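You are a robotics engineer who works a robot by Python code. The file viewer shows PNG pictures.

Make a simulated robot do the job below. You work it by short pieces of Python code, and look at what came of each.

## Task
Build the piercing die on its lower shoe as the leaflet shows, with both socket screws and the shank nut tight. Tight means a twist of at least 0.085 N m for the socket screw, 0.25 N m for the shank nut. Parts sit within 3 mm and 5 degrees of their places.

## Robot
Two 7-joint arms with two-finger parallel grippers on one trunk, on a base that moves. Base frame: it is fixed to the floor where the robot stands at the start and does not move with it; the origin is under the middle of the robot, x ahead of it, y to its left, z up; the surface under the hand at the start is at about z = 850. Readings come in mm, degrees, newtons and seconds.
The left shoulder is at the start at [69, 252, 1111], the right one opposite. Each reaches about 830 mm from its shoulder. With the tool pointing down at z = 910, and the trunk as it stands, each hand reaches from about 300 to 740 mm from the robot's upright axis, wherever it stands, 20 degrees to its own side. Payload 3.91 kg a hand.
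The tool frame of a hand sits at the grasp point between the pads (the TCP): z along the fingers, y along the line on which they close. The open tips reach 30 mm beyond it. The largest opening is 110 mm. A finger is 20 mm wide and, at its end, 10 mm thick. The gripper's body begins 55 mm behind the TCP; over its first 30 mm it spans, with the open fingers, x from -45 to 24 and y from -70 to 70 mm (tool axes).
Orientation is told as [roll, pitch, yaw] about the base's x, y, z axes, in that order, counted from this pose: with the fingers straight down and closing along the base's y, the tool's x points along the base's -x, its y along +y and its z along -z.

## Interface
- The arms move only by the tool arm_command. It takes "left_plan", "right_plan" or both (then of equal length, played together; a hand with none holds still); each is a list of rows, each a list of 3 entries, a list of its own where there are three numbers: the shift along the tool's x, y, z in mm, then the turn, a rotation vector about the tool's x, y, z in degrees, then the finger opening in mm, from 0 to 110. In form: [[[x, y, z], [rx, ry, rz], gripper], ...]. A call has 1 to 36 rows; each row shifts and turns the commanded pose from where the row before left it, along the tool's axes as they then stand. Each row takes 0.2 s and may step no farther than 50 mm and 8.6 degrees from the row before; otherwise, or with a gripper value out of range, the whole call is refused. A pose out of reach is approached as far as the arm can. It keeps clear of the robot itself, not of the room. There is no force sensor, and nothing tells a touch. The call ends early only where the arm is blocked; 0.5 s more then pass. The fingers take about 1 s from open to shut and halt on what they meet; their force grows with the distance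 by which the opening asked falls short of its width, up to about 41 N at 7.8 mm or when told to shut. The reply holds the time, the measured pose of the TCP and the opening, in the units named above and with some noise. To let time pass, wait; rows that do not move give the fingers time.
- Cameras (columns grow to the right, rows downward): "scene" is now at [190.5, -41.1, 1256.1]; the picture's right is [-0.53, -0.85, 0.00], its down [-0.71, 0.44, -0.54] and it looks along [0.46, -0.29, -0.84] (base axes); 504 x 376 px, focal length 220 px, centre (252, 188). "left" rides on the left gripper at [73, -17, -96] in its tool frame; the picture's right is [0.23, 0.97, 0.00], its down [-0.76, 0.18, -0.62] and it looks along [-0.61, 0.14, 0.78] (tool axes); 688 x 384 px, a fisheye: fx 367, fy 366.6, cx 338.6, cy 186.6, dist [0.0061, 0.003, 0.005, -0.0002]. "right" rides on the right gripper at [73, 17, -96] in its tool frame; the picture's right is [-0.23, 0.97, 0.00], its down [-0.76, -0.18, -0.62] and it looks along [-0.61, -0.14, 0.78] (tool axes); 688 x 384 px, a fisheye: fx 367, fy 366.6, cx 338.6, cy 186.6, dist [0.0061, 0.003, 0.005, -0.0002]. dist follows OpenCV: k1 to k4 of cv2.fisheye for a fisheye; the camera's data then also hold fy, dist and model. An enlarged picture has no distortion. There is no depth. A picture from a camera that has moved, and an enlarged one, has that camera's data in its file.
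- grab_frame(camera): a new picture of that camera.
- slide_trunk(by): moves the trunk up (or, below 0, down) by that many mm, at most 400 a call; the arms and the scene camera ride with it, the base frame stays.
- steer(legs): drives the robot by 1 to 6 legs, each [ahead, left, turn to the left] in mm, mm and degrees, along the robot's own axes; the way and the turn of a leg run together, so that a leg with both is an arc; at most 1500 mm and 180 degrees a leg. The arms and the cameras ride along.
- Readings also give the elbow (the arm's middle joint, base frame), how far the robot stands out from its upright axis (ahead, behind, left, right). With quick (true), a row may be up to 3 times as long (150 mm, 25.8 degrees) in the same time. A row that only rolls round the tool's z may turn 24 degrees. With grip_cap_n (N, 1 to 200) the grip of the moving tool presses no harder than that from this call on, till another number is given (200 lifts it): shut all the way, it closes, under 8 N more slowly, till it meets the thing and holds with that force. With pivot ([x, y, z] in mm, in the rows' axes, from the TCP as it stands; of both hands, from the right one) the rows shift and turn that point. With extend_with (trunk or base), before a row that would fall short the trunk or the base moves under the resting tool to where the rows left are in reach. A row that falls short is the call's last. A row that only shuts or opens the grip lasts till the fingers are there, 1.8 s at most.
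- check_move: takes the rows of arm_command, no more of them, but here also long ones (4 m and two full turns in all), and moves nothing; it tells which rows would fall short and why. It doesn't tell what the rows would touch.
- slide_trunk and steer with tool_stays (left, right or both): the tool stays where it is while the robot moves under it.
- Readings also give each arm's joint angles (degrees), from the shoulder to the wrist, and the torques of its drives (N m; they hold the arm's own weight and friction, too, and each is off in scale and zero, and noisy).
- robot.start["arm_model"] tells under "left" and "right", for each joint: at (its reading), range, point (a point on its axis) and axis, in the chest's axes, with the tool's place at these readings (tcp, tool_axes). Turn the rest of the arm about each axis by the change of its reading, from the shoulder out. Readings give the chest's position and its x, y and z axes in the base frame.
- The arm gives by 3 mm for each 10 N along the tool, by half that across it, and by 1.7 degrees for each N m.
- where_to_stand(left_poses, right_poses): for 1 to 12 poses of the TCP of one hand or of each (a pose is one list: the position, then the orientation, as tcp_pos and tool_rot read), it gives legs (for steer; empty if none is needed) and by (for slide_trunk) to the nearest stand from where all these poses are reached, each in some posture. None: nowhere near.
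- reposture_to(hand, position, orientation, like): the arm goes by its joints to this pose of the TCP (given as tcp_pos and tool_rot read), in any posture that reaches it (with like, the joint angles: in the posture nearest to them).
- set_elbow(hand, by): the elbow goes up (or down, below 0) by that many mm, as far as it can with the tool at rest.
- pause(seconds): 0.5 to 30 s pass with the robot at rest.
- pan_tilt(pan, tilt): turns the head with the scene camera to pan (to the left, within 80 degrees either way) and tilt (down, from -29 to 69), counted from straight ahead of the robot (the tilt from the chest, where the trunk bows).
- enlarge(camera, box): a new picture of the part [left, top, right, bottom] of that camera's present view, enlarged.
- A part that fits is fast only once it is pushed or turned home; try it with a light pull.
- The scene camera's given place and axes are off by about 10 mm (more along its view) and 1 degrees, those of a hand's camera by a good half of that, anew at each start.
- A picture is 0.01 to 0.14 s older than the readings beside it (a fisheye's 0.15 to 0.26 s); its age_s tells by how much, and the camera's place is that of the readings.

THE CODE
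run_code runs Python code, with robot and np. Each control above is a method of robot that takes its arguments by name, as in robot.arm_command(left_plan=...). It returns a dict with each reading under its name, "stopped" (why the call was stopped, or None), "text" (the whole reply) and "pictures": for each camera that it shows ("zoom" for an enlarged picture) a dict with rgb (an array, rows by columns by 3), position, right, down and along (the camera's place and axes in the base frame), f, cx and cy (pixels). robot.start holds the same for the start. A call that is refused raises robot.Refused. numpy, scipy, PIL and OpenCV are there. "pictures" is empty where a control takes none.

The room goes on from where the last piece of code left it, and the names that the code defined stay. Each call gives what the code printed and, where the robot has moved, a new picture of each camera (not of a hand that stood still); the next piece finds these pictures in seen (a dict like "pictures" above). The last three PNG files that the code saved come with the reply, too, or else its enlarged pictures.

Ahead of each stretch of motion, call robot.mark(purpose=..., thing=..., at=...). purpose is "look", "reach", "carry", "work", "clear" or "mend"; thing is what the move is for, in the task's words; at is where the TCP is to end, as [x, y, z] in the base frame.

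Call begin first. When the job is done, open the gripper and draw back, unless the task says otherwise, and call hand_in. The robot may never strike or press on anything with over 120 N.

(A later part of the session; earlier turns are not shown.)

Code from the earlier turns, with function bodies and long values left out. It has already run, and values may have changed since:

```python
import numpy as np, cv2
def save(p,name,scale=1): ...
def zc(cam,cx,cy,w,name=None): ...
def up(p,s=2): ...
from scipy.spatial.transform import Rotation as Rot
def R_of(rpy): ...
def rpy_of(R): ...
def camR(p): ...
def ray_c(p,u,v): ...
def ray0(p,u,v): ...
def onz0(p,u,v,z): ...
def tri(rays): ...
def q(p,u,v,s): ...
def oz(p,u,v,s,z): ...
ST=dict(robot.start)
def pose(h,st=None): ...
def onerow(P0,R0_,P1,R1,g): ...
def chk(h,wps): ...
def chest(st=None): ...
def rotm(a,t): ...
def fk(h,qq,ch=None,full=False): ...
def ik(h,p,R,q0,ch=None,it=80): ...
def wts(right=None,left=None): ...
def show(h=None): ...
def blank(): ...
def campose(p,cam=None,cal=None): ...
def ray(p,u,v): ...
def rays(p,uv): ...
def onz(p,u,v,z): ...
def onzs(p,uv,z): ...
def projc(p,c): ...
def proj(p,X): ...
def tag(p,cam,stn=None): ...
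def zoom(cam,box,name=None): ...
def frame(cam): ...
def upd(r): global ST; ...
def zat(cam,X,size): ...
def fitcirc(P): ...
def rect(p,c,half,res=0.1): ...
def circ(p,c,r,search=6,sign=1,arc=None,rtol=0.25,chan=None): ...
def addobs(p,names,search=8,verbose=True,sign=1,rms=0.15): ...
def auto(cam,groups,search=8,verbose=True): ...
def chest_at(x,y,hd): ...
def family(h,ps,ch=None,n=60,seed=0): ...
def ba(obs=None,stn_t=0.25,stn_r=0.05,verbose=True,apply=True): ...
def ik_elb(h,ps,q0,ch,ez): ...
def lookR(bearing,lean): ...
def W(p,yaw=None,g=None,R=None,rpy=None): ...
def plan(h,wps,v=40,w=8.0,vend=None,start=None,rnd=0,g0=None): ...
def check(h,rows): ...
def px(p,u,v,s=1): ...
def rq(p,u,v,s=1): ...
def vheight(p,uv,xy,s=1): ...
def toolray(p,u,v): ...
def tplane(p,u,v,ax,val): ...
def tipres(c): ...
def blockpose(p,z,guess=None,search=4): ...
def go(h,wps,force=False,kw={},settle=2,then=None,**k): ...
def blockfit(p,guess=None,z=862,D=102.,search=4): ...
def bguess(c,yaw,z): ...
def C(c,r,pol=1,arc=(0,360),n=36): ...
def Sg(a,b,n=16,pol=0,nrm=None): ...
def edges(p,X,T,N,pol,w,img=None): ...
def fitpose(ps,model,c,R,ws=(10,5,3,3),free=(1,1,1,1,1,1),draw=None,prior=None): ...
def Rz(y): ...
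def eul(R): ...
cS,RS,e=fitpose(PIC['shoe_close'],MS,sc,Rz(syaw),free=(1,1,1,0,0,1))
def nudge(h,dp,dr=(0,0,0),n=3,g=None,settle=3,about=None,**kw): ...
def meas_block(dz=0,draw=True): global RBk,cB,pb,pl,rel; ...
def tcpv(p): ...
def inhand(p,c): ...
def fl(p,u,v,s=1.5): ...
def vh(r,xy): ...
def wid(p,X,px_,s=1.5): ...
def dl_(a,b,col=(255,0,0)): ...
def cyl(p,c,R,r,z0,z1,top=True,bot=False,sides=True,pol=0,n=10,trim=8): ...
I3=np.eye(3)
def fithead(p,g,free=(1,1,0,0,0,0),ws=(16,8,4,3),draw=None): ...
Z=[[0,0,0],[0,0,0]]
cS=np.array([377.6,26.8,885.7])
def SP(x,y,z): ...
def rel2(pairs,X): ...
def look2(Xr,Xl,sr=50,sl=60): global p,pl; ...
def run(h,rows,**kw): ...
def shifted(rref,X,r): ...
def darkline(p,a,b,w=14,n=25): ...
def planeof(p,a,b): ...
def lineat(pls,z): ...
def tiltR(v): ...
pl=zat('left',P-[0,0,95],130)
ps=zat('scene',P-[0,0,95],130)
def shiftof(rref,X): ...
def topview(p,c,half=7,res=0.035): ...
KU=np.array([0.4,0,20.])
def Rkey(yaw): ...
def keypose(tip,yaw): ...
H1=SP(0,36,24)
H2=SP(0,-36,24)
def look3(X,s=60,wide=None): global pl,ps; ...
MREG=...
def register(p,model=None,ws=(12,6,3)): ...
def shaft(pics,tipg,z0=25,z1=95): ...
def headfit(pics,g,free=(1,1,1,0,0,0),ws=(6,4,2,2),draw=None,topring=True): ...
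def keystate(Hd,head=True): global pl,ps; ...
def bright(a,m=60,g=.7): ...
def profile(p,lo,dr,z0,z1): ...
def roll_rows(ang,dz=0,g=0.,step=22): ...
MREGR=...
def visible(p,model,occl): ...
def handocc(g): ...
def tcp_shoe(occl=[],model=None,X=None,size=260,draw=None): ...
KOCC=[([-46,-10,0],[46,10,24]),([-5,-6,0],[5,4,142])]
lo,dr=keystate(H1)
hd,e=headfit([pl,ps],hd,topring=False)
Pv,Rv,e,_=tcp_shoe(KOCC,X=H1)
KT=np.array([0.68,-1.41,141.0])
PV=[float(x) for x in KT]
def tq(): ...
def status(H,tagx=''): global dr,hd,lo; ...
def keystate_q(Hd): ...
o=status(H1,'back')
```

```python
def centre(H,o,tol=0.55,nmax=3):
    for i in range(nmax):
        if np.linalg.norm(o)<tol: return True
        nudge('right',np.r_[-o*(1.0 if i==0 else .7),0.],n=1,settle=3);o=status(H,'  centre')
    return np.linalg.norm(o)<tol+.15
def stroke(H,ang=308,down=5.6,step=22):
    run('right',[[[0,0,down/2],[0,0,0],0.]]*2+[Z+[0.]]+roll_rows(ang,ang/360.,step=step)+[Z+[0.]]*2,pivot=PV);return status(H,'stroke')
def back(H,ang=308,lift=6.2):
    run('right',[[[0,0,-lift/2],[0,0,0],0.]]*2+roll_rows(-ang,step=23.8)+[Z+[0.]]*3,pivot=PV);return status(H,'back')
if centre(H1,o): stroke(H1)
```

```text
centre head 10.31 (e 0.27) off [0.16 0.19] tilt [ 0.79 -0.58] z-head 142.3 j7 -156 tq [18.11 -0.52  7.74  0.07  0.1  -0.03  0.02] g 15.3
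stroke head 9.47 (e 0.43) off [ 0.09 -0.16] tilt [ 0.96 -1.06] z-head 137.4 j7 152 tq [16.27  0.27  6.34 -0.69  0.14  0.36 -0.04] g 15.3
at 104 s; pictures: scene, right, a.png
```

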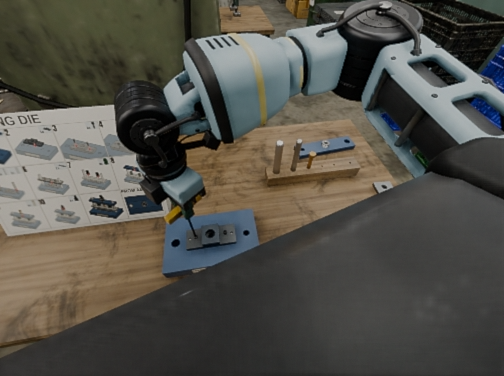

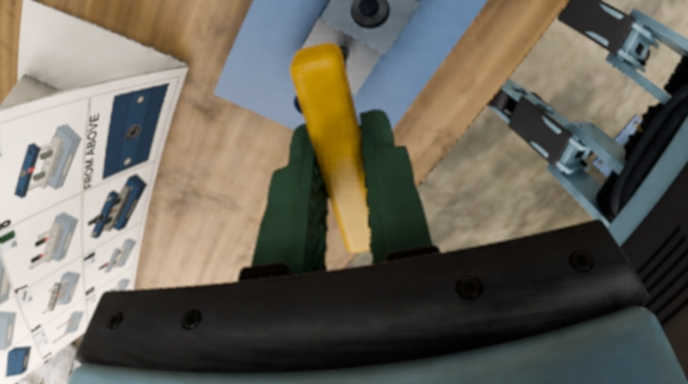

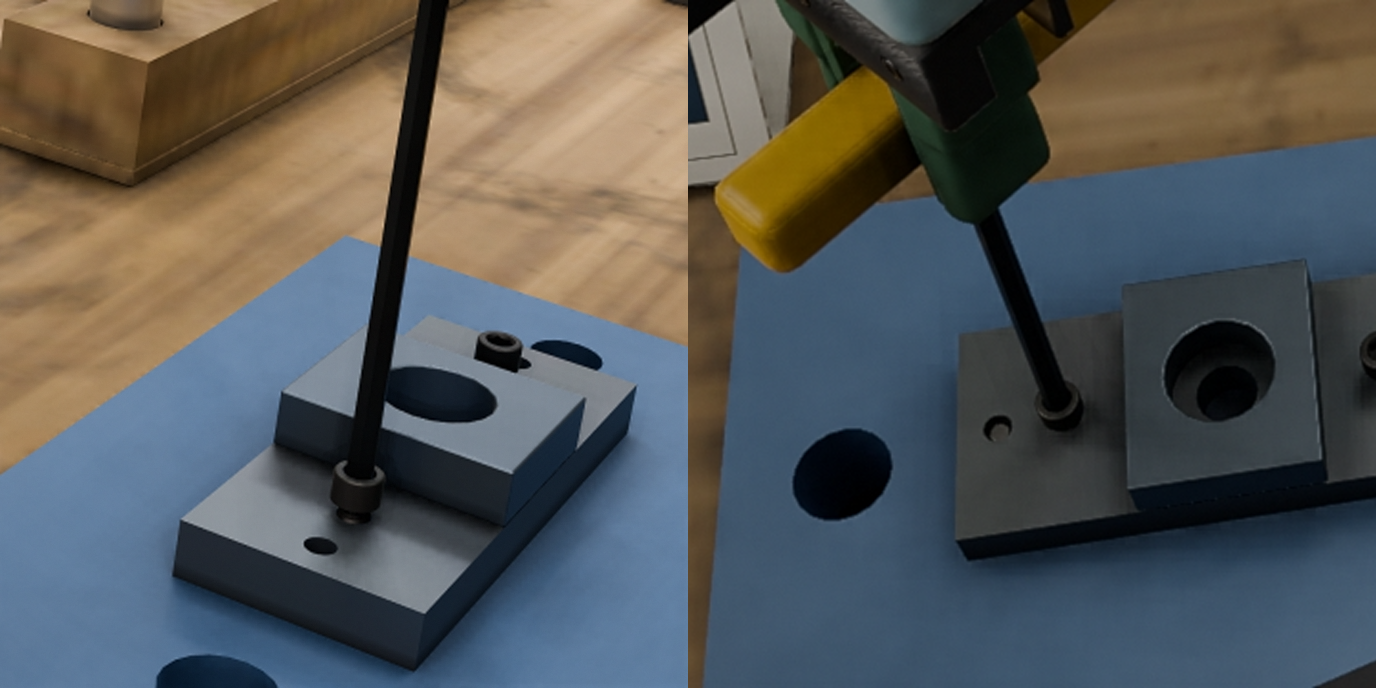

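```python
def centre(H,o,tol=0.55,nmax=3):
    for i in range(nmax):
        if np.linalg.norm(o)<tol: return True
        P,R=pose('right');t=np.degrees(np.cross(-R[:,2],[0,0,1.]))
        if i>0 or np.linalg.norm(t)<0.6: t=np.zeros(3)
        nudge('right',np.r_[-o*(1.0 if i==0 else .7),0.],0.8*t,n=1,settle=3,about=P+R@KT);o=status(H,'  centre')
    return np.linalg.norm(o)<tol+.15
for k in range(3):
    h0=hd[2];o=back(H1)
    if not centre(H1,o): print('not centred');break
    stroke(H1)
    if h0-hd[2]<0.6 or ST['stopped']: print('short');break
```

```text
back head 9.48 (e 0.29) off [-0.05  0.12] tilt [ 0.65 -0.5 ] z-head 140.8 j7 -155 tq [17.86 -0.66  7.61  0.    0.14 -0.08  0.06] g 15.3
stroke head 8.63 (e 0.38) off [ 0.06 -0.15] tilt [ 1.32 -0.75] z-head 136.5 j7 152 tq [15.69  0.3   6.04 -0.19  0.03 -0.09  0.02] g 15.3
back head 8.60 (e 0.40) off [-0.03 -0.34] tilt [ 0.6  -0.54] z-head 142.5 j7 -155 tq [18.49 -0.72  7.54  0.43  0.04  0.    0.05] g 15.3
stroke head 7.69 (e 0.50) off [ 0.04 -0.1 ] tilt [ 1.14 -1.02] z-head 136.5 j7 152 tq [16.46  0.01  6.39 -0.39  0.    0.41 -0.03] g 15.3
back head 7.74 (e 0.59) off [-0.59 -0.64] tilt [ 0.49 -0.61] z-head 142.3 j7 -155 tq [18.26 -0.67  7.72  0.01  0.1  -0.02  0.05] g 15.3
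  centre head 7.68 (e 0.59) off [ 0.42 -0.75] tilt [ 0.01 -0.51] z-head 142.2 j7 -155 tq [17.99 -0.15  7.69  0.22  0.1  -0.03 -0.01] g 15.3
  centre head 7.71 (e 0.49) off [-0.48  0.51] tilt [ 0.02 -0.5 ] z-head 142.0 j7 -154 tq [17.92  0.32  7.7   0.27  0.09 -0.02  0.  ] g 15.3
  centre head 7.61 (e 0.78) off [ 0.49 -0.67] tilt [-0.01 -0.52] z-head 142.2 j7 -155 tq [17.92 -0.67  7.7   0.15  0.1  -0.01  0.  ] g 15.3
not centred
at 125 s; pictures: scene, right, a.png
```

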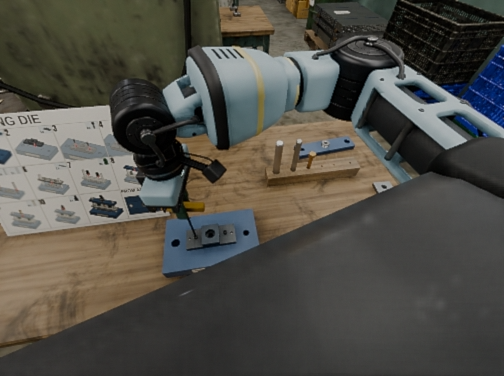

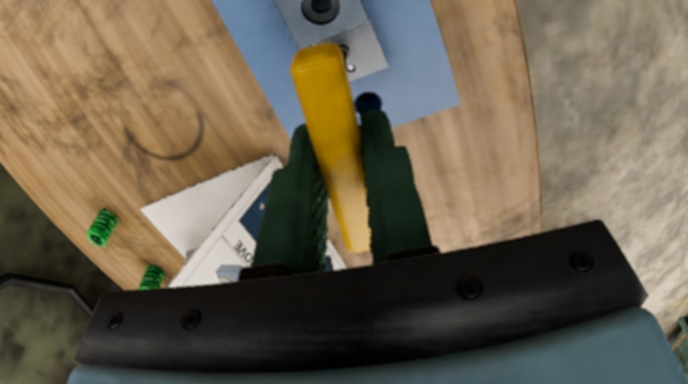

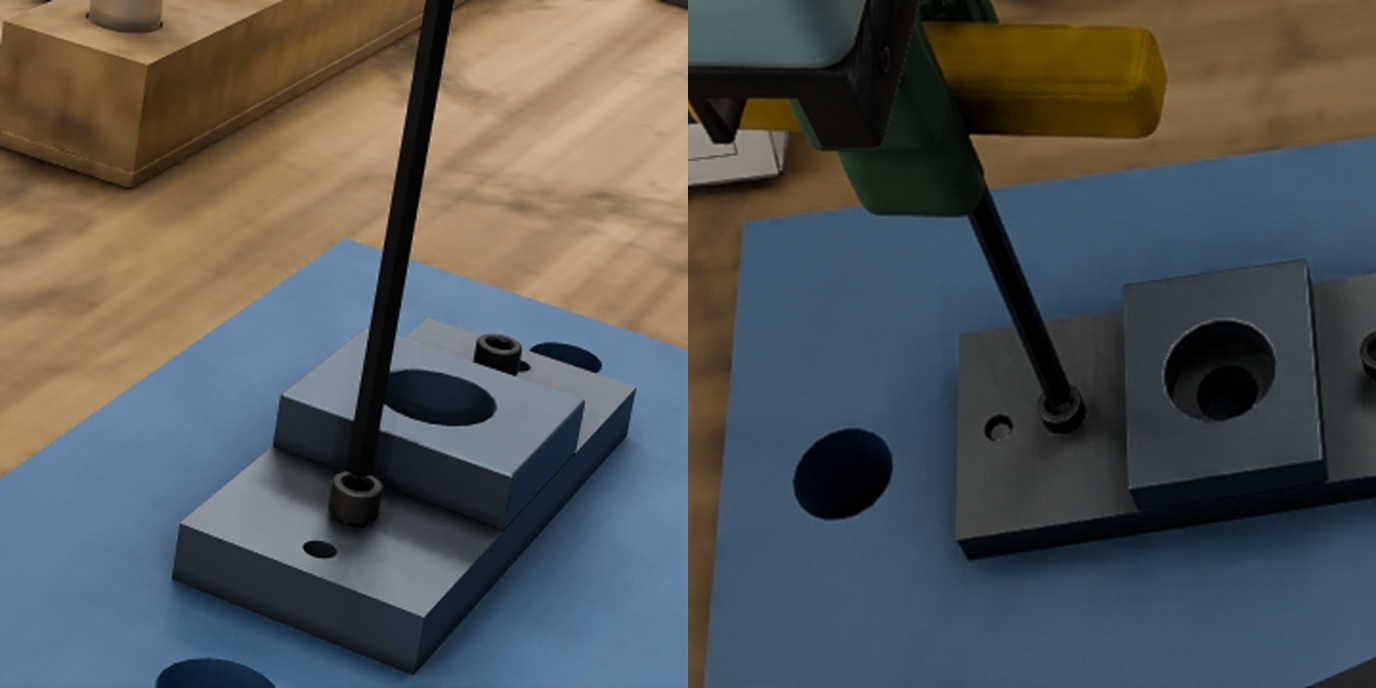

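```python
def centre(H,o,tol=0.7,nmax=3):
    for i in range(nmax):
        n=np.linalg.norm(o)
        if n<tol: return True
        P,R=pose('right');t=np.degrees(np.cross(-R[:,2],[0,0,1.]))
        if i>0 or np.linalg.norm(t)<0.9: t=np.zeros(3)
        nudge('right',np.r_[-o*max(n-0.55,0.25)/n,0.],0.8*t,n=1,settle=3,about=P+R@KT);o=status(H,'  centre')
    return np.linalg.norm(o)<tol+.15
if centre(H1,(lo-hd)[:2],nmax=1): stroke(H1)
```

```text
centre head 7.70 (e 0.60) off [0.55 0.34] tilt [-0.01 -0.5 ] z-head 141.5 j7 -155 tq [17.77  0.27  7.69  0.32  0.09 -0.02  0.  ] g 15.3
stroke head 6.78 (e 0.55) off [ 0.1  -0.19] tilt [ 0.5  -0.41] z-head 137.2 j7 153 tq [16.8   0.27  7.   -0.41 -0.28 -0.18 -0.03] g 15.3
at 130 s; pictures: scene, right, a.png
```

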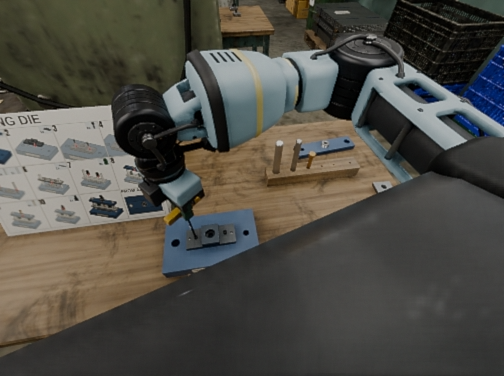

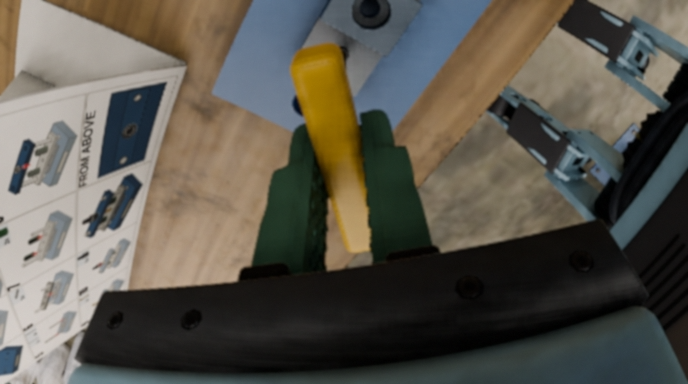

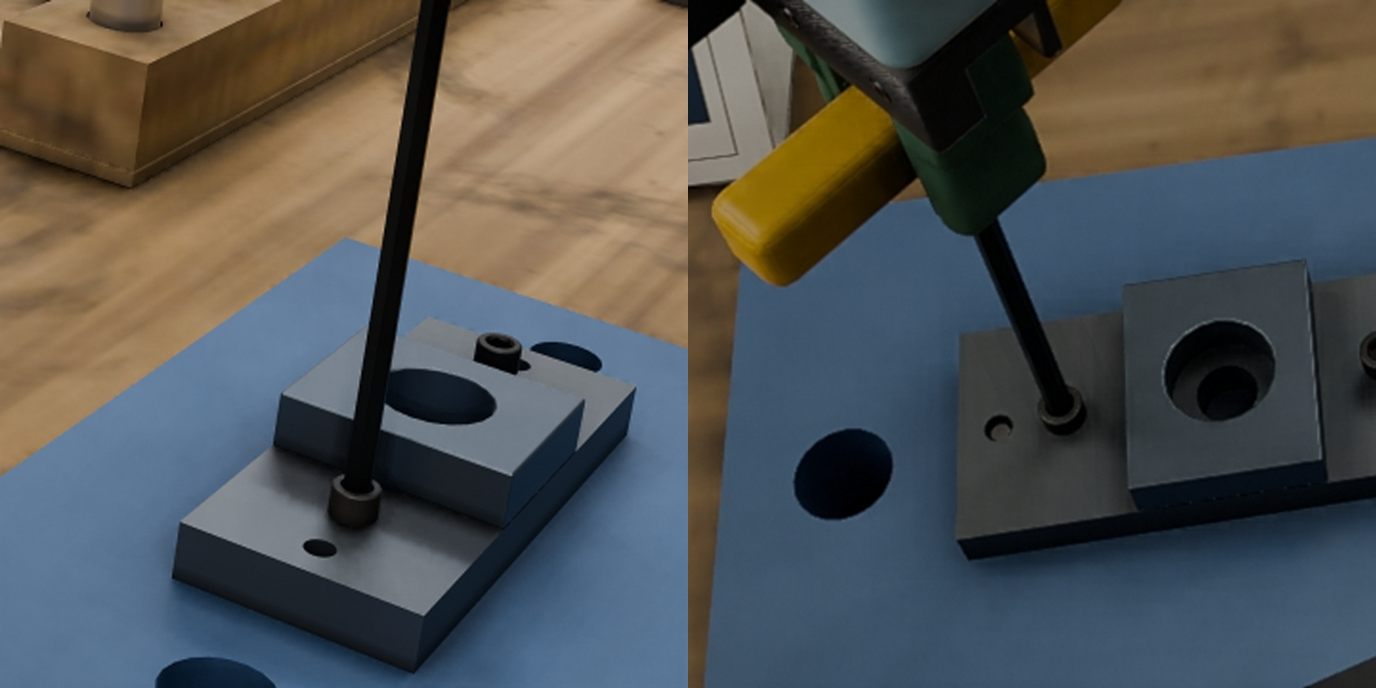

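```python
def creep(H,step=14,limit=0.2,j7max=168):
    while ST['right_joint angles'][6]+step<j7max:
        j0=ST['right_joint angles'][6]
        ok=run('right',[[[0,0,step/360.],[0,0,step],0.]],pivot=PV)
        print('  j7 %.1f (+%.1f) tq7 %.2f g %.1f'%(ST['right_joint angles'][6],ST['right_joint angles'][6]-j0,tq()[6],ST['right_grip_width']))
        if not ok or abs(tq()[6])>limit or ST['right_grip_width']>GW+0.5: return True
    return False
GW=15.3
o=back(H1)
if centre(H1,o):
    stroke(H1,ang=200)
    if abs(tq()[6])<0.15: seated=creep(H1);run('right',[Z+[0.]]*2);status(H1,'creep')
```

```text
back head 6.82 (e 0.63) off [0.43 1.1 ] tilt [ 0.21 -0.05] z-head 142.1 j7 -155 tq [18.29 -0.19  7.67  0.39  0.07 -0.04  0.06] g 15.3
  centre head 6.86 (e 0.50) off [0.59 1.06] tilt [ 0.19 -0.11] z-head 142.0 j7 -155 tq [17.92  0.19  7.67  0.29  0.09  0.    0.01] g 15.3
  centre head 6.81 (e 0.55) off [ 0.43 -0.01] tilt [ 0.22 -0.11] z-head 142.6 j7 -155 tq [17.91 -0.62  7.71  0.21  0.09 -0.01  0.01] g 15.3
stroke head 6.41 (e 0.42) off [ 0.04 -0.1 ] tilt [1.2  0.29] z-head 136.7 j7 45 tq [17.94  0.12  6.68 -0.22 -0.65  0.16  0.03] g 15.3
  j7 59.1 (+14.1) tq7 0.05 g 15.3
  j7 73.2 (+14.1) tq7 0.03 g 15.3
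  j7 86.9 (+13.7) tq7 0.04 g 15.3
  j7 100.8 (+13.9) tq7 -0.01 g 15.3
  j7 115.3 (+14.5) tq7 0.03 g 15.3
  j7 128.9 (+13.6) tq7 0.04 g 15.3
  j7 143.2 (+14.3) tq7 0.06 g 15.3
  j7 157.2 (+14.0) tq7 0.23 g 15.3
creep head 6.20 (e 0.31) off [ 0.11 -0.16] tilt [ 0.31 -0.37] z-head 136.6 j7 157 tq [16.75 -0.02  6.67  0.05  0.05 -0.02  0.17] g 15.3
at 144 s; pictures: scene, right, a.png
```

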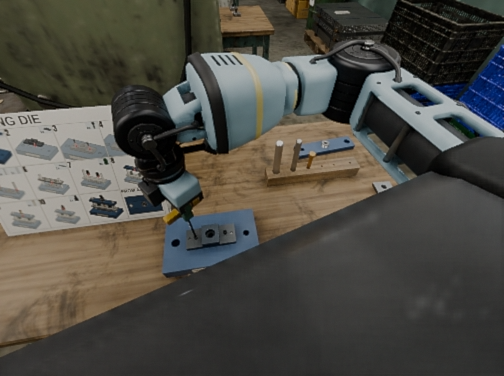

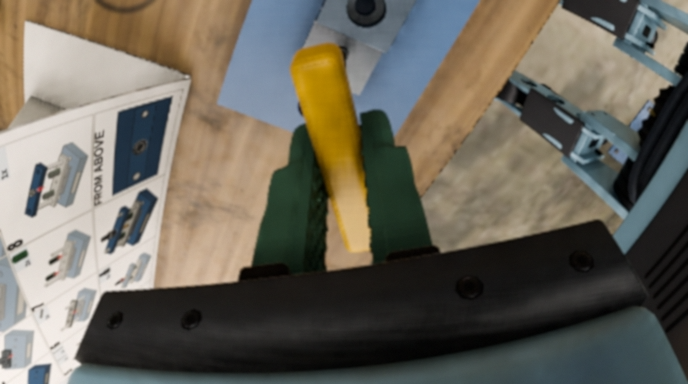

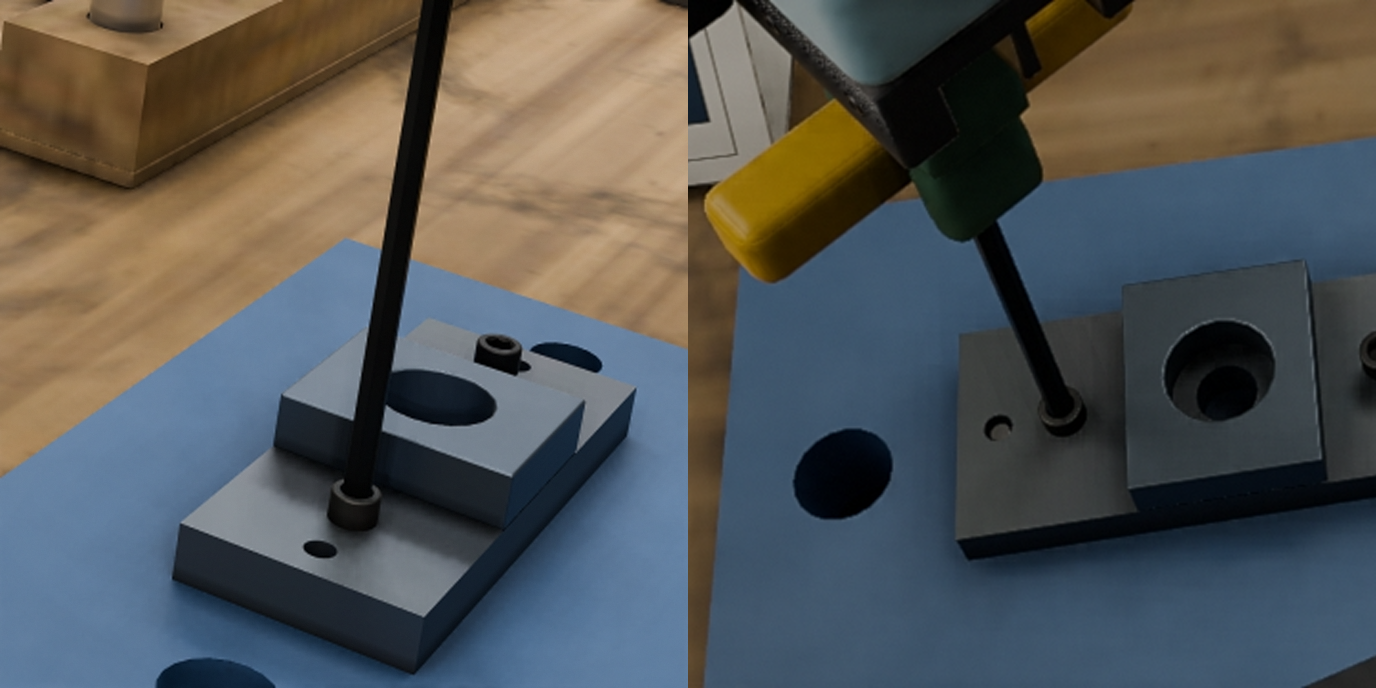

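```python
run('right',[[[0,0,0],[0,0,5],0.],Z+[0.],Z+[0.]],pivot=PV);status(H1,'snug');blank()
```

```text
snug head 6.20 (e 0.37) off [ 0.08 -0.19] tilt [ 0.44 -0.38] z-head 136.6 j7 162 tq [16.8   0.67  6.63 -0.32 -0.19  0.13  0.29] g 15.3
at 145 s; pictures: scene, right, a.png, z.png
```

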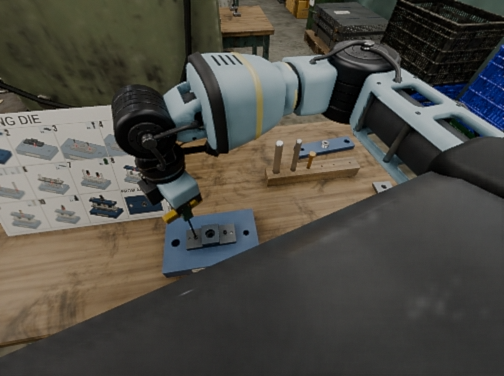

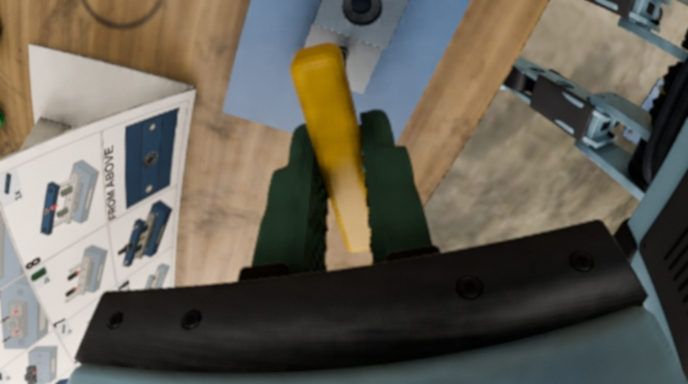

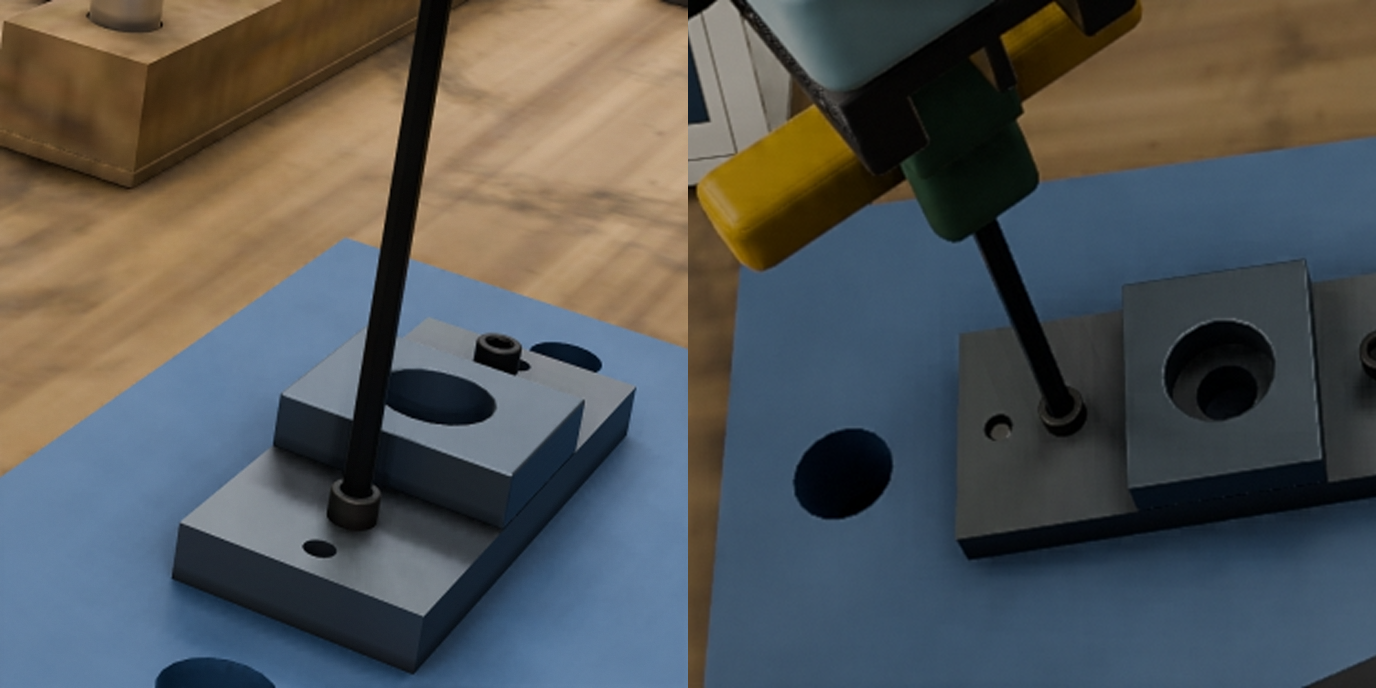

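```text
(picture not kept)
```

```python
def rollmove(dps,angs,g=0.):
    """rows of base-frame shifts of the pivot with pure rolls"""
    P,R=pose('right');rows=[]
    for d,a in zip(dps,angs):
        rows.append([[float(x) for x in R.T@np.array(d,float)],[0,0,float(a)],g]);R=R@Rz(a)
    return rows
yaw=ST['right_tool_rot'][2]-360;tot=-(84-yaw)+4;print(yaw,tot)
P,R=pose('right');D=SP(0,-36,12)-SP(0,36,12)
n=14;s=(1-np.cos(np.linspace(0,np.pi,n+1)))/2;ds=np.diff(s)
dps=[[0,0,0],[0,0,6],[0,0,8],[0,0,5]]+[D*k for k in ds]+[[0,0,-4],[0,0,-3.2]];angs=[-4,0,0,0]+[tot/n]*n+[0,0]
rows=rollmove(dps,angs)+[Z+[0.]]*3
print(robot.check_move(right_plan=rows,pivot=PV)['text'])
robot.mark(purpose="carry", thing="hex key", at=[375,-9,1051])
run('right',rows,pivot=PV);show('right')
look3(H2);register(pl);register(ps)
def headfit2(pics,g,free=(1,1,1,0,0,0),ws=(6,4,2,2),draw=None):
    mods=[cyl(p,g,I3,4.95,-6 if p['cam']=='scene' else -2.5,-.5,top=False,bot=(0,90) if p['cam']=='scene' else False,n=8)+[C([0,0,-.2],4.75,0,n=24)] for p in pics]
    c,R,e=fitpose(pics,mods,g,I3,ws=ws,free=free,draw=draw,prior=[2,2,2,1,1,1]);return c,e
hd,e=headfit2([pl,ps],SP(0,-36,23.1));print(RS.T@(hd-SP(0,-36,12)),e)
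```

```text
-241.7 -321.7
every row is in reach
Traceback (most recent call last):
  File "code81", line 15, in <module>
    run('right',rows,pivot=PV);show('right')
    ~~~^^^^^^^^^^^^^^^^^^^^^^^
  File "code56", line 5, in run
    ok=_run(h,rows,**kw);ROWS.append((h,rows,ok,pose(h)));return ok
  File "code23", line 32, in run
    r=upd(robot.arm_command(**{h+'_plan':rows[i:i+36]},**kw));GRIP[h]=rows[min(i+35,len(rows)-1)][2]
          ~~~~~~~~~~~~~~~~~^^^^^^^^^^^^^^^^^^^^^^^^^^^^^^^^^
Refused: row 6 steps farther than a row can; nothing moved
at 145 s; pictures: scene
```

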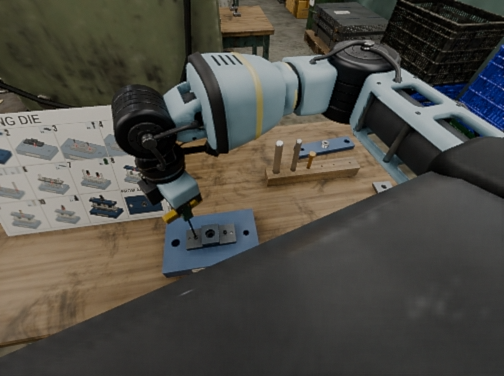

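```python
ds=np.array([.12,.24,.28,.24,.12]);rest=tot+5*8.4
dps=[[0,0,0],[0,0,6],[0,0,8],[0,0,5]]+[D*k for k in ds]+[[0,0,-.5]]*12;angs=[-4,0,0,0]+[-8.4]*5+[rest/12]*12
rows=rollmove(dps,angs)+[Z+[0.]]*3
run('right',rows,pivot=PV);show('right')
look3(H2);register(pl);register(ps)
def headfit2(pics,g,free=(1,1,1,0,0,0),ws=(6,4,2,2),draw=None):
    mods=[cyl(p,g,I3,4.95,-6 if p['cam']=='scene' else -2.5,-.5,top=False,bot=(0,90) if p['cam']=='scene' else False,n=8)+[C([0,0,-.2],4.75,0,n=24)] for p in pics]
    c,R,e=fitpose(pics,mods,g,I3,ws=ws,free=free,draw=draw,prior=[2,2,2,1,1,1]);return c,e
hd,e=headfit2([pl,ps],SP(0,-36,23.1));print(RS.T@(hd-SP(0,-36,12)),e)
```

```text
right [373.3, -7.1, 1051.7] [0.1, 0.0, 83.4] g 15.3 q [101.8, 27.8, -86.2, 117.4, -90.2, 93.4, -163.7] tq [16.73, -0.73, 7.32, 0.19, 0.13, -0.03, 0.02]
t 149.9 base [0.3, 0.6, 10.4] chest [7.1, 1.0, 1238.4] [ 0.96  0.17 -0.24] stopped None
[ 0.13  0.03 10.83] 0.4552348718794167
at 150 s; pictures: scene, right, a.png
```

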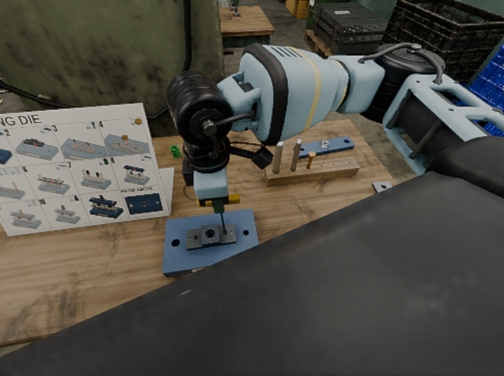

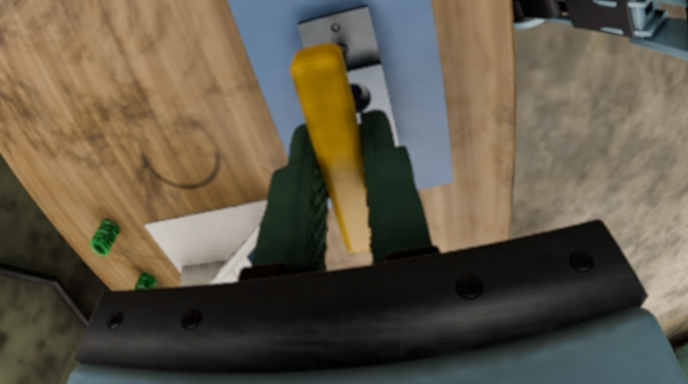

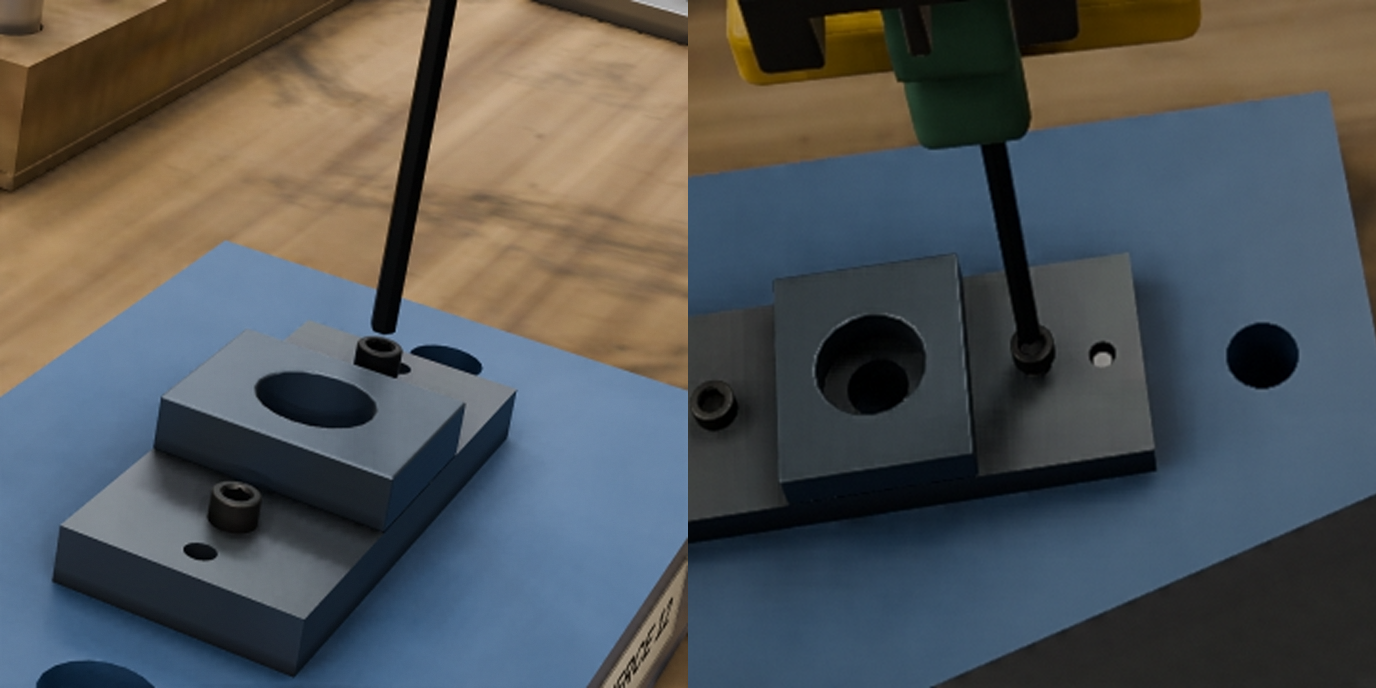

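```python
def status(H,tagx=''):
    global lo,dr,hd
    lo,dr=keystate_q(H);hd,e=headfit2([pl,ps],hd,free=(0,0,1,0,0,0))
    off=RS.T@(lo-hd);print('%s head %.2f (e %.2f) off %s tilt %s z-head %.1f j7 %.0f tq %s g %.1f'%(tagx,hd[2]-cS[2]-12,e,off[:2],np.degrees(RS.T@dr)[:2],ST['right_tcp_pos'][2]-hd[2],ST['right_joint angles'][6],tq(),ST['right_grip_width']))
    return (lo-hd)[:2]
robot.mark(purpose="work", thing="socket screw", at=[375,-9,1045])
o=status(H2,'hover');n=np.linalg.norm(o)
nudge('right',np.r_[-o*max(n-0.4,0)/n,-2.0],n=1);o=status(H2,'low')
if centre(H2,o): stroke(H2,ang=316,down=5.8)
```

```text
hover head 10.82 (e 0.44) off [-0.06  0.23] tilt [ 0.04 -0.35] z-head 143.2 j7 -164 tq [16.73 -0.73  7.32  0.19  0.13 -0.03  0.02] g 15.3
low head 10.87 (e 0.50) off [-0.12  0.36] tilt [ 0.1  -0.37] z-head 142.3 j7 -164 tq [17.05  0.03  7.32  0.46  0.08 -0.01  0.01] g 15.3
stroke head 10.04 (e 0.44) off [0.03 0.09] tilt [ 0.75 -0.87] z-head 137.2 j7 152 tq [15.83  0.74  6.01  0.57 -0.07  0.42  0.05] g 15.3
at 155 s; pictures: scene, right, a.png
```

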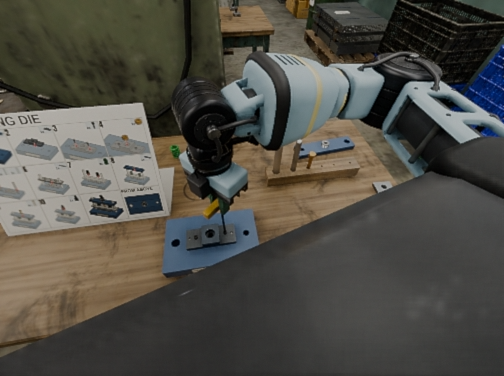

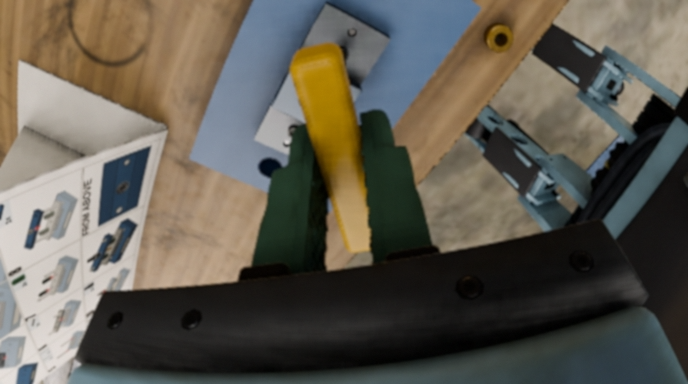

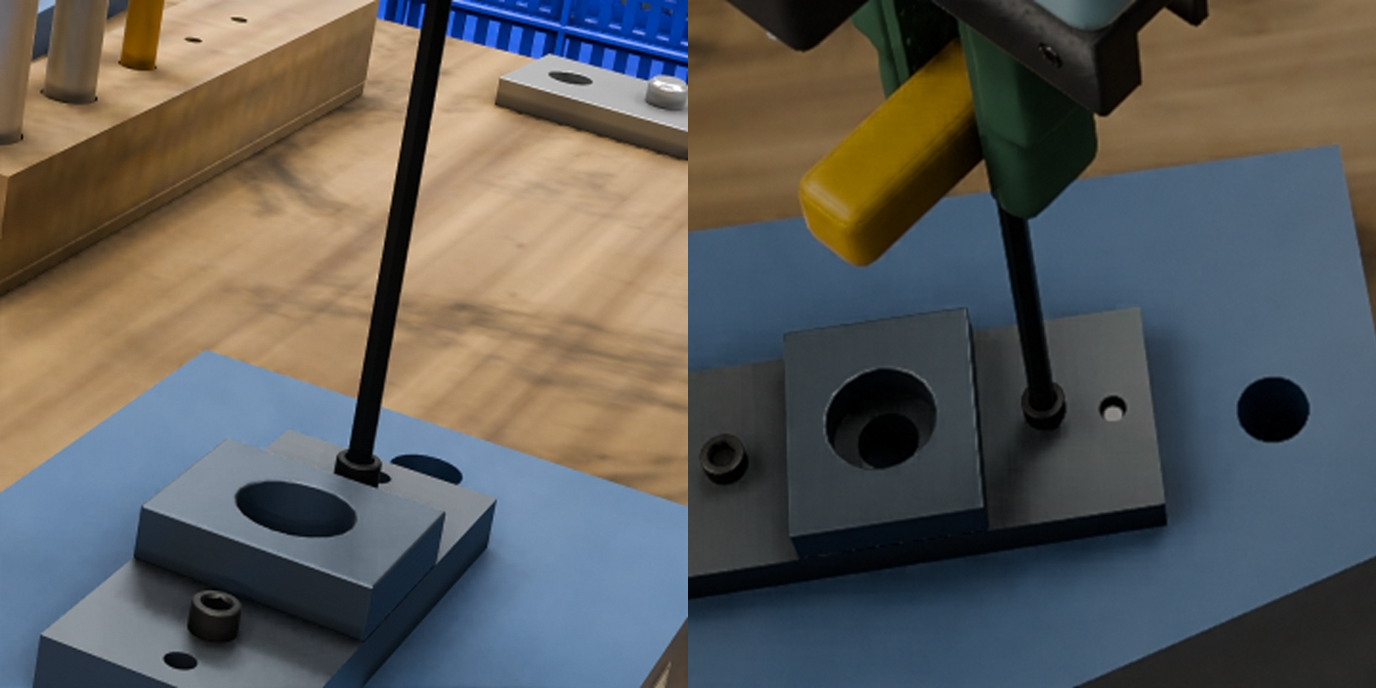

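```python
for k in range(4):
    h0=hd[2];o=back(H2)
    if not centre(H2,o): print('not centred');break
    stroke(H2)
    if ST['right_tcp_pos'][2]-hd[2]>139 or ST['stopped'] or abs(tq()[6])>0.15: print('check');break
```

```text
back head 10.03 (e 0.44) off [0.45 0.52] tilt [ 0.23 -0.24] z-head 141.6 j7 -156 tq [16.53  0.25  7.29  0.46  0.08 -0.06  0.02] g 15.3
stroke head 9.24 (e 0.38) off [-0.02  0.04] tilt [ 0.42 -0.88] z-head 136.5 j7 152 tq [16.25  0.49  7.15  0.97  0.09  0.32 -0.02] g 15.3
back head 9.18 (e 0.36) off [-0.18  0.19] tilt [ 0.14 -0.47] z-head 141.6 j7 -156 tq [16.75  0.23  7.28  0.51  0.08 -0.04  0.06] g 15.3
stroke head 8.40 (e 0.47) off [-0.01  0.06] tilt [ 0.65 -0.53] z-head 136.1 j7 152 tq [16.76  0.19  7.14  0.43 -0.12  0.45 -0.02] g 15.3
back head 8.37 (e 0.48) off [-0.23  0.47] tilt [ 0.01 -0.24] z-head 142.1 j7 -156 tq [16.48  0.21  7.35  0.54  0.1  -0.04  0.06] g 15.3
stroke head 7.48 (e 0.45) off [0.01 0.04] tilt [ 0.61 -0.74] z-head 137.3 j7 152 tq [15.3   0.37  6.12  1.11  0.09  0.24 -0.03] g 15.3
back head 7.42 (e 0.53) off [ 0.21 -0.71] tilt [-0.08 -0.18] z-head 142.2 j7 -156 tq [17.29 -0.49  7.4   0.42  0.16  0.06  0.  ] g 15.3
  centre head 7.42 (e 0.53) off [ 0.22 -0.66] tilt [-0.03 -0.18] z-head 142.2 j7 -156 tq [16.79 -0.4   7.34  0.7   0.09 -0.01  0.01] g 15.3
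stroke head 7.04 (e 0.38) off [0.02 0.02] tilt [ 0.49 -0.55] z-head 136.9 j7 152 tq [15.42  0.46  5.98  1.13  0.06  0.34 -0.03] g 15.3
at 187 s; pictures: scene, right, a.png
```

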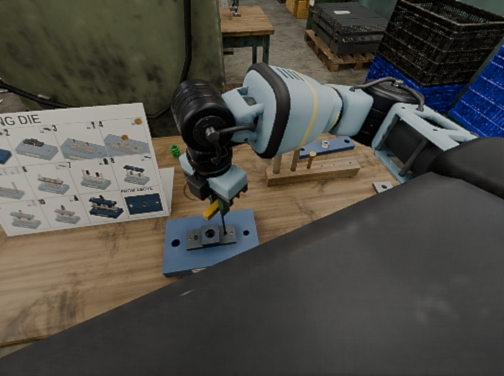

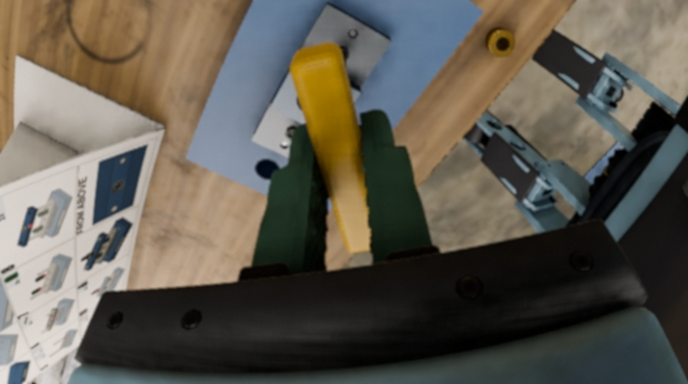

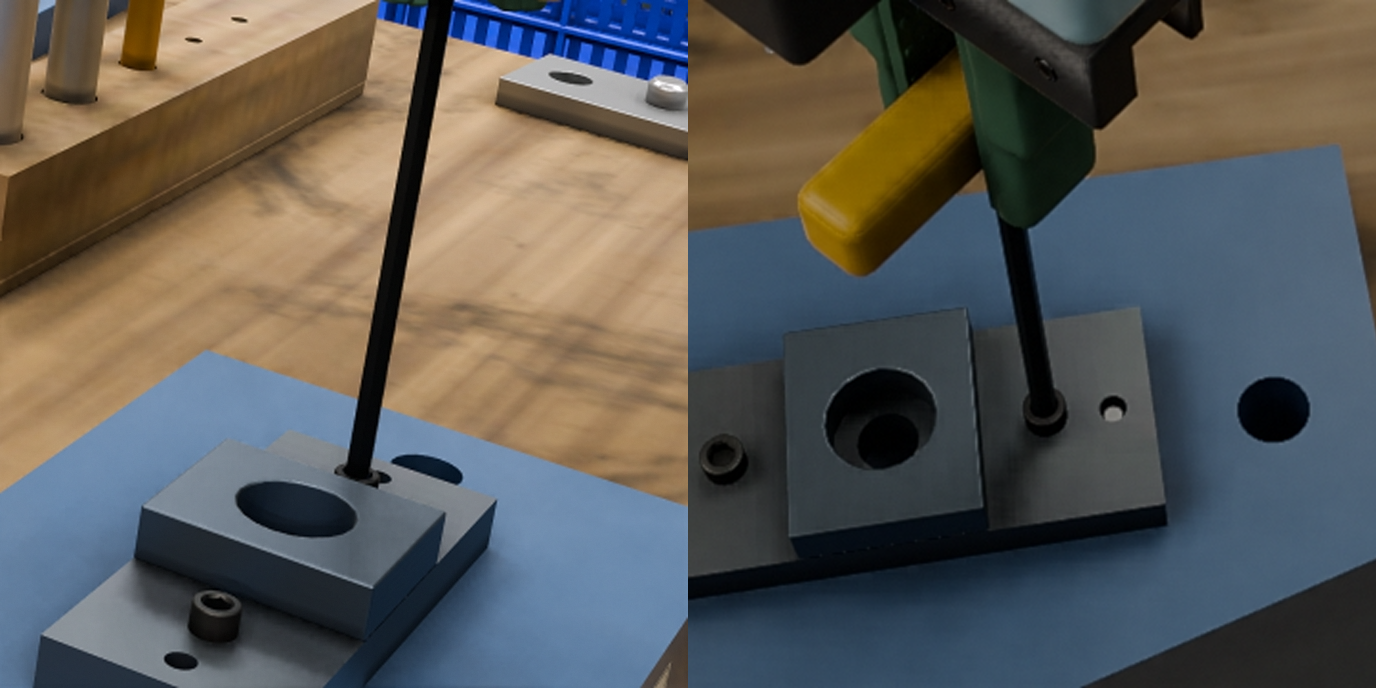

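```python
o=back(H2)
if centre(H2,o):
    stroke(H2,ang=250)
    if abs(tq()[6])<0.15: seated=creep(H2,step=13,limit=0.17,j7max=170);run('right',[Z+[0.]]*2);status(H2,'creep')
```

```text
back head 6.79 (e 0.46) off [-0.05 -0.19] tilt [ 0.31 -0.17] z-head 140.0 j7 -156 tq [17.1  -0.09  7.29  0.79  0.08 -0.01  0.06] g 15.3
stroke head 6.60 (e 0.34) off [ 0.   -0.01] tilt [ 1.15 -0.6 ] z-head 136.9 j7 94 tq [15.59  0.93  6.37  0.95 -0.24  0.32 -0.03] g 15.3
  j7 106.6 (+13.0) tq7 0.05 g 15.3
  j7 119.8 (+13.2) tq7 0.04 g 15.3
  j7 132.9 (+13.1) tq7 0.09 g 15.3
  j7 145.5 (+12.6) tq7 0.19 g 15.3
creep head 6.62 (e 0.43) off [-0.06  0.05] tilt [ 0.29 -0.45] z-head 135.5 j7 146 tq [15.83  0.4   6.05  0.79  0.17  0.37  0.2 ] g 15.3
at 197 s; pictures: scene, right, a.png
```

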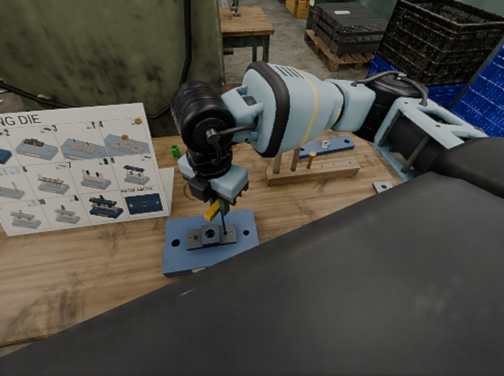

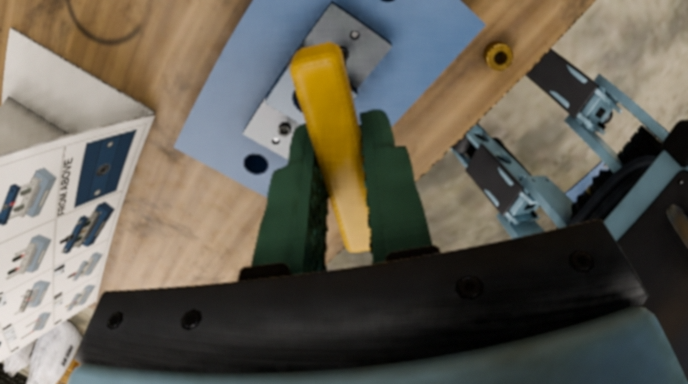

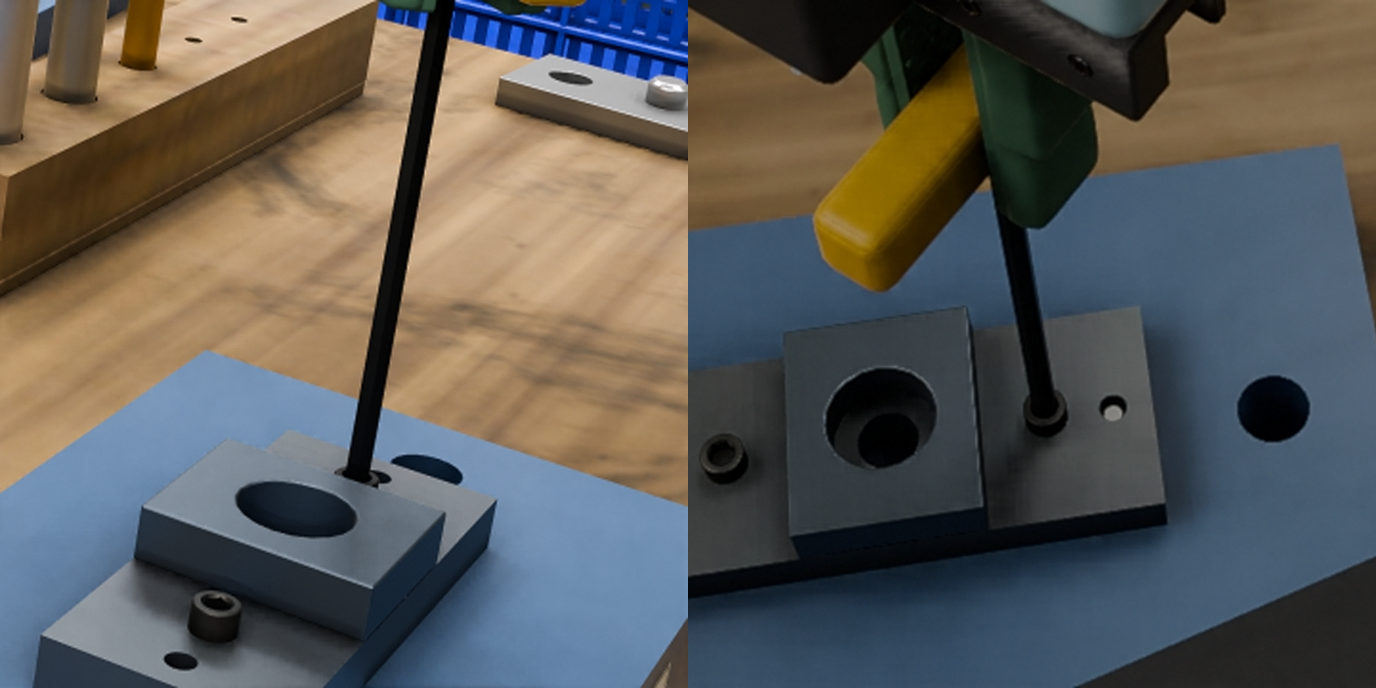

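```python
run('right',[[[0,0,0],[0,0,6],0.],Z+[0.],Z+[0.]],pivot=PV);print('final torque',tq())
robot.mark(purpose="carry", thing="hex key", at=[528,-441,1000])
run('right',rollmove([[0,0,0],[0,0,6],[0,0,12],[0,0,14]]+[[0,0,1.5]]*5,[-4,0,0,0]+[-23]*5),pivot=PV);show('right')
KT=np.array([0.68,-1.41,141.0]);kax=(KT-KU)/np.linalg.norm(KT-KU);Rfix=Rot.from_rotvec(np.cross(kax,[0,0,1.])).as_matrix()
KH=np.array([529.0,-442.0,890.3])
P1,R1k=keypose(KH+[0,0,9],-5.3)
go('right',[W([440,-330,1082],R=Rkey(-25)),W(P1+[-15,6,36],R=R1k),W(P1,R=R1k)],v=40,rnd=20,settle=3);show('right')
look3(KH+[0,0,25])
```

```text
final torque [15.66  0.78  6.11  0.54  0.22  0.47  0.3 ]
right [375.4, -10.4, 1079.9] [-0.3, 0.2, -113.4] g 15.3 q [100.1, 27.7, -79.1, 117.2, -88.7, 99.4, 32.9] tq [16.85, -0.13, 7.6, 0.47, 0.0, -0.15, -0.02]
t 200.1 base [0.3, 0.6, 10.4] chest [7.4, 1.5, 1237.0] [ 0.95  0.17 -0.24] stopped None
right [529.3, -441.6, 1042.7] [0.1, -0.1, -5.6] g 15.3 q [92.4, 76.0, -75.8, 89.0, -92.9, 92.6, -151.5] tq [12.91, 3.17, 7.75, 0.84, 0.13, 0.01, 0.06]
t 204.2 base [0.3, 0.6, 10.4] chest [7.4, 1.3, 1237.0] [ 0.95  0.17 -0.24] stopped None
at 204 s; pictures: scene, right, a.png
```

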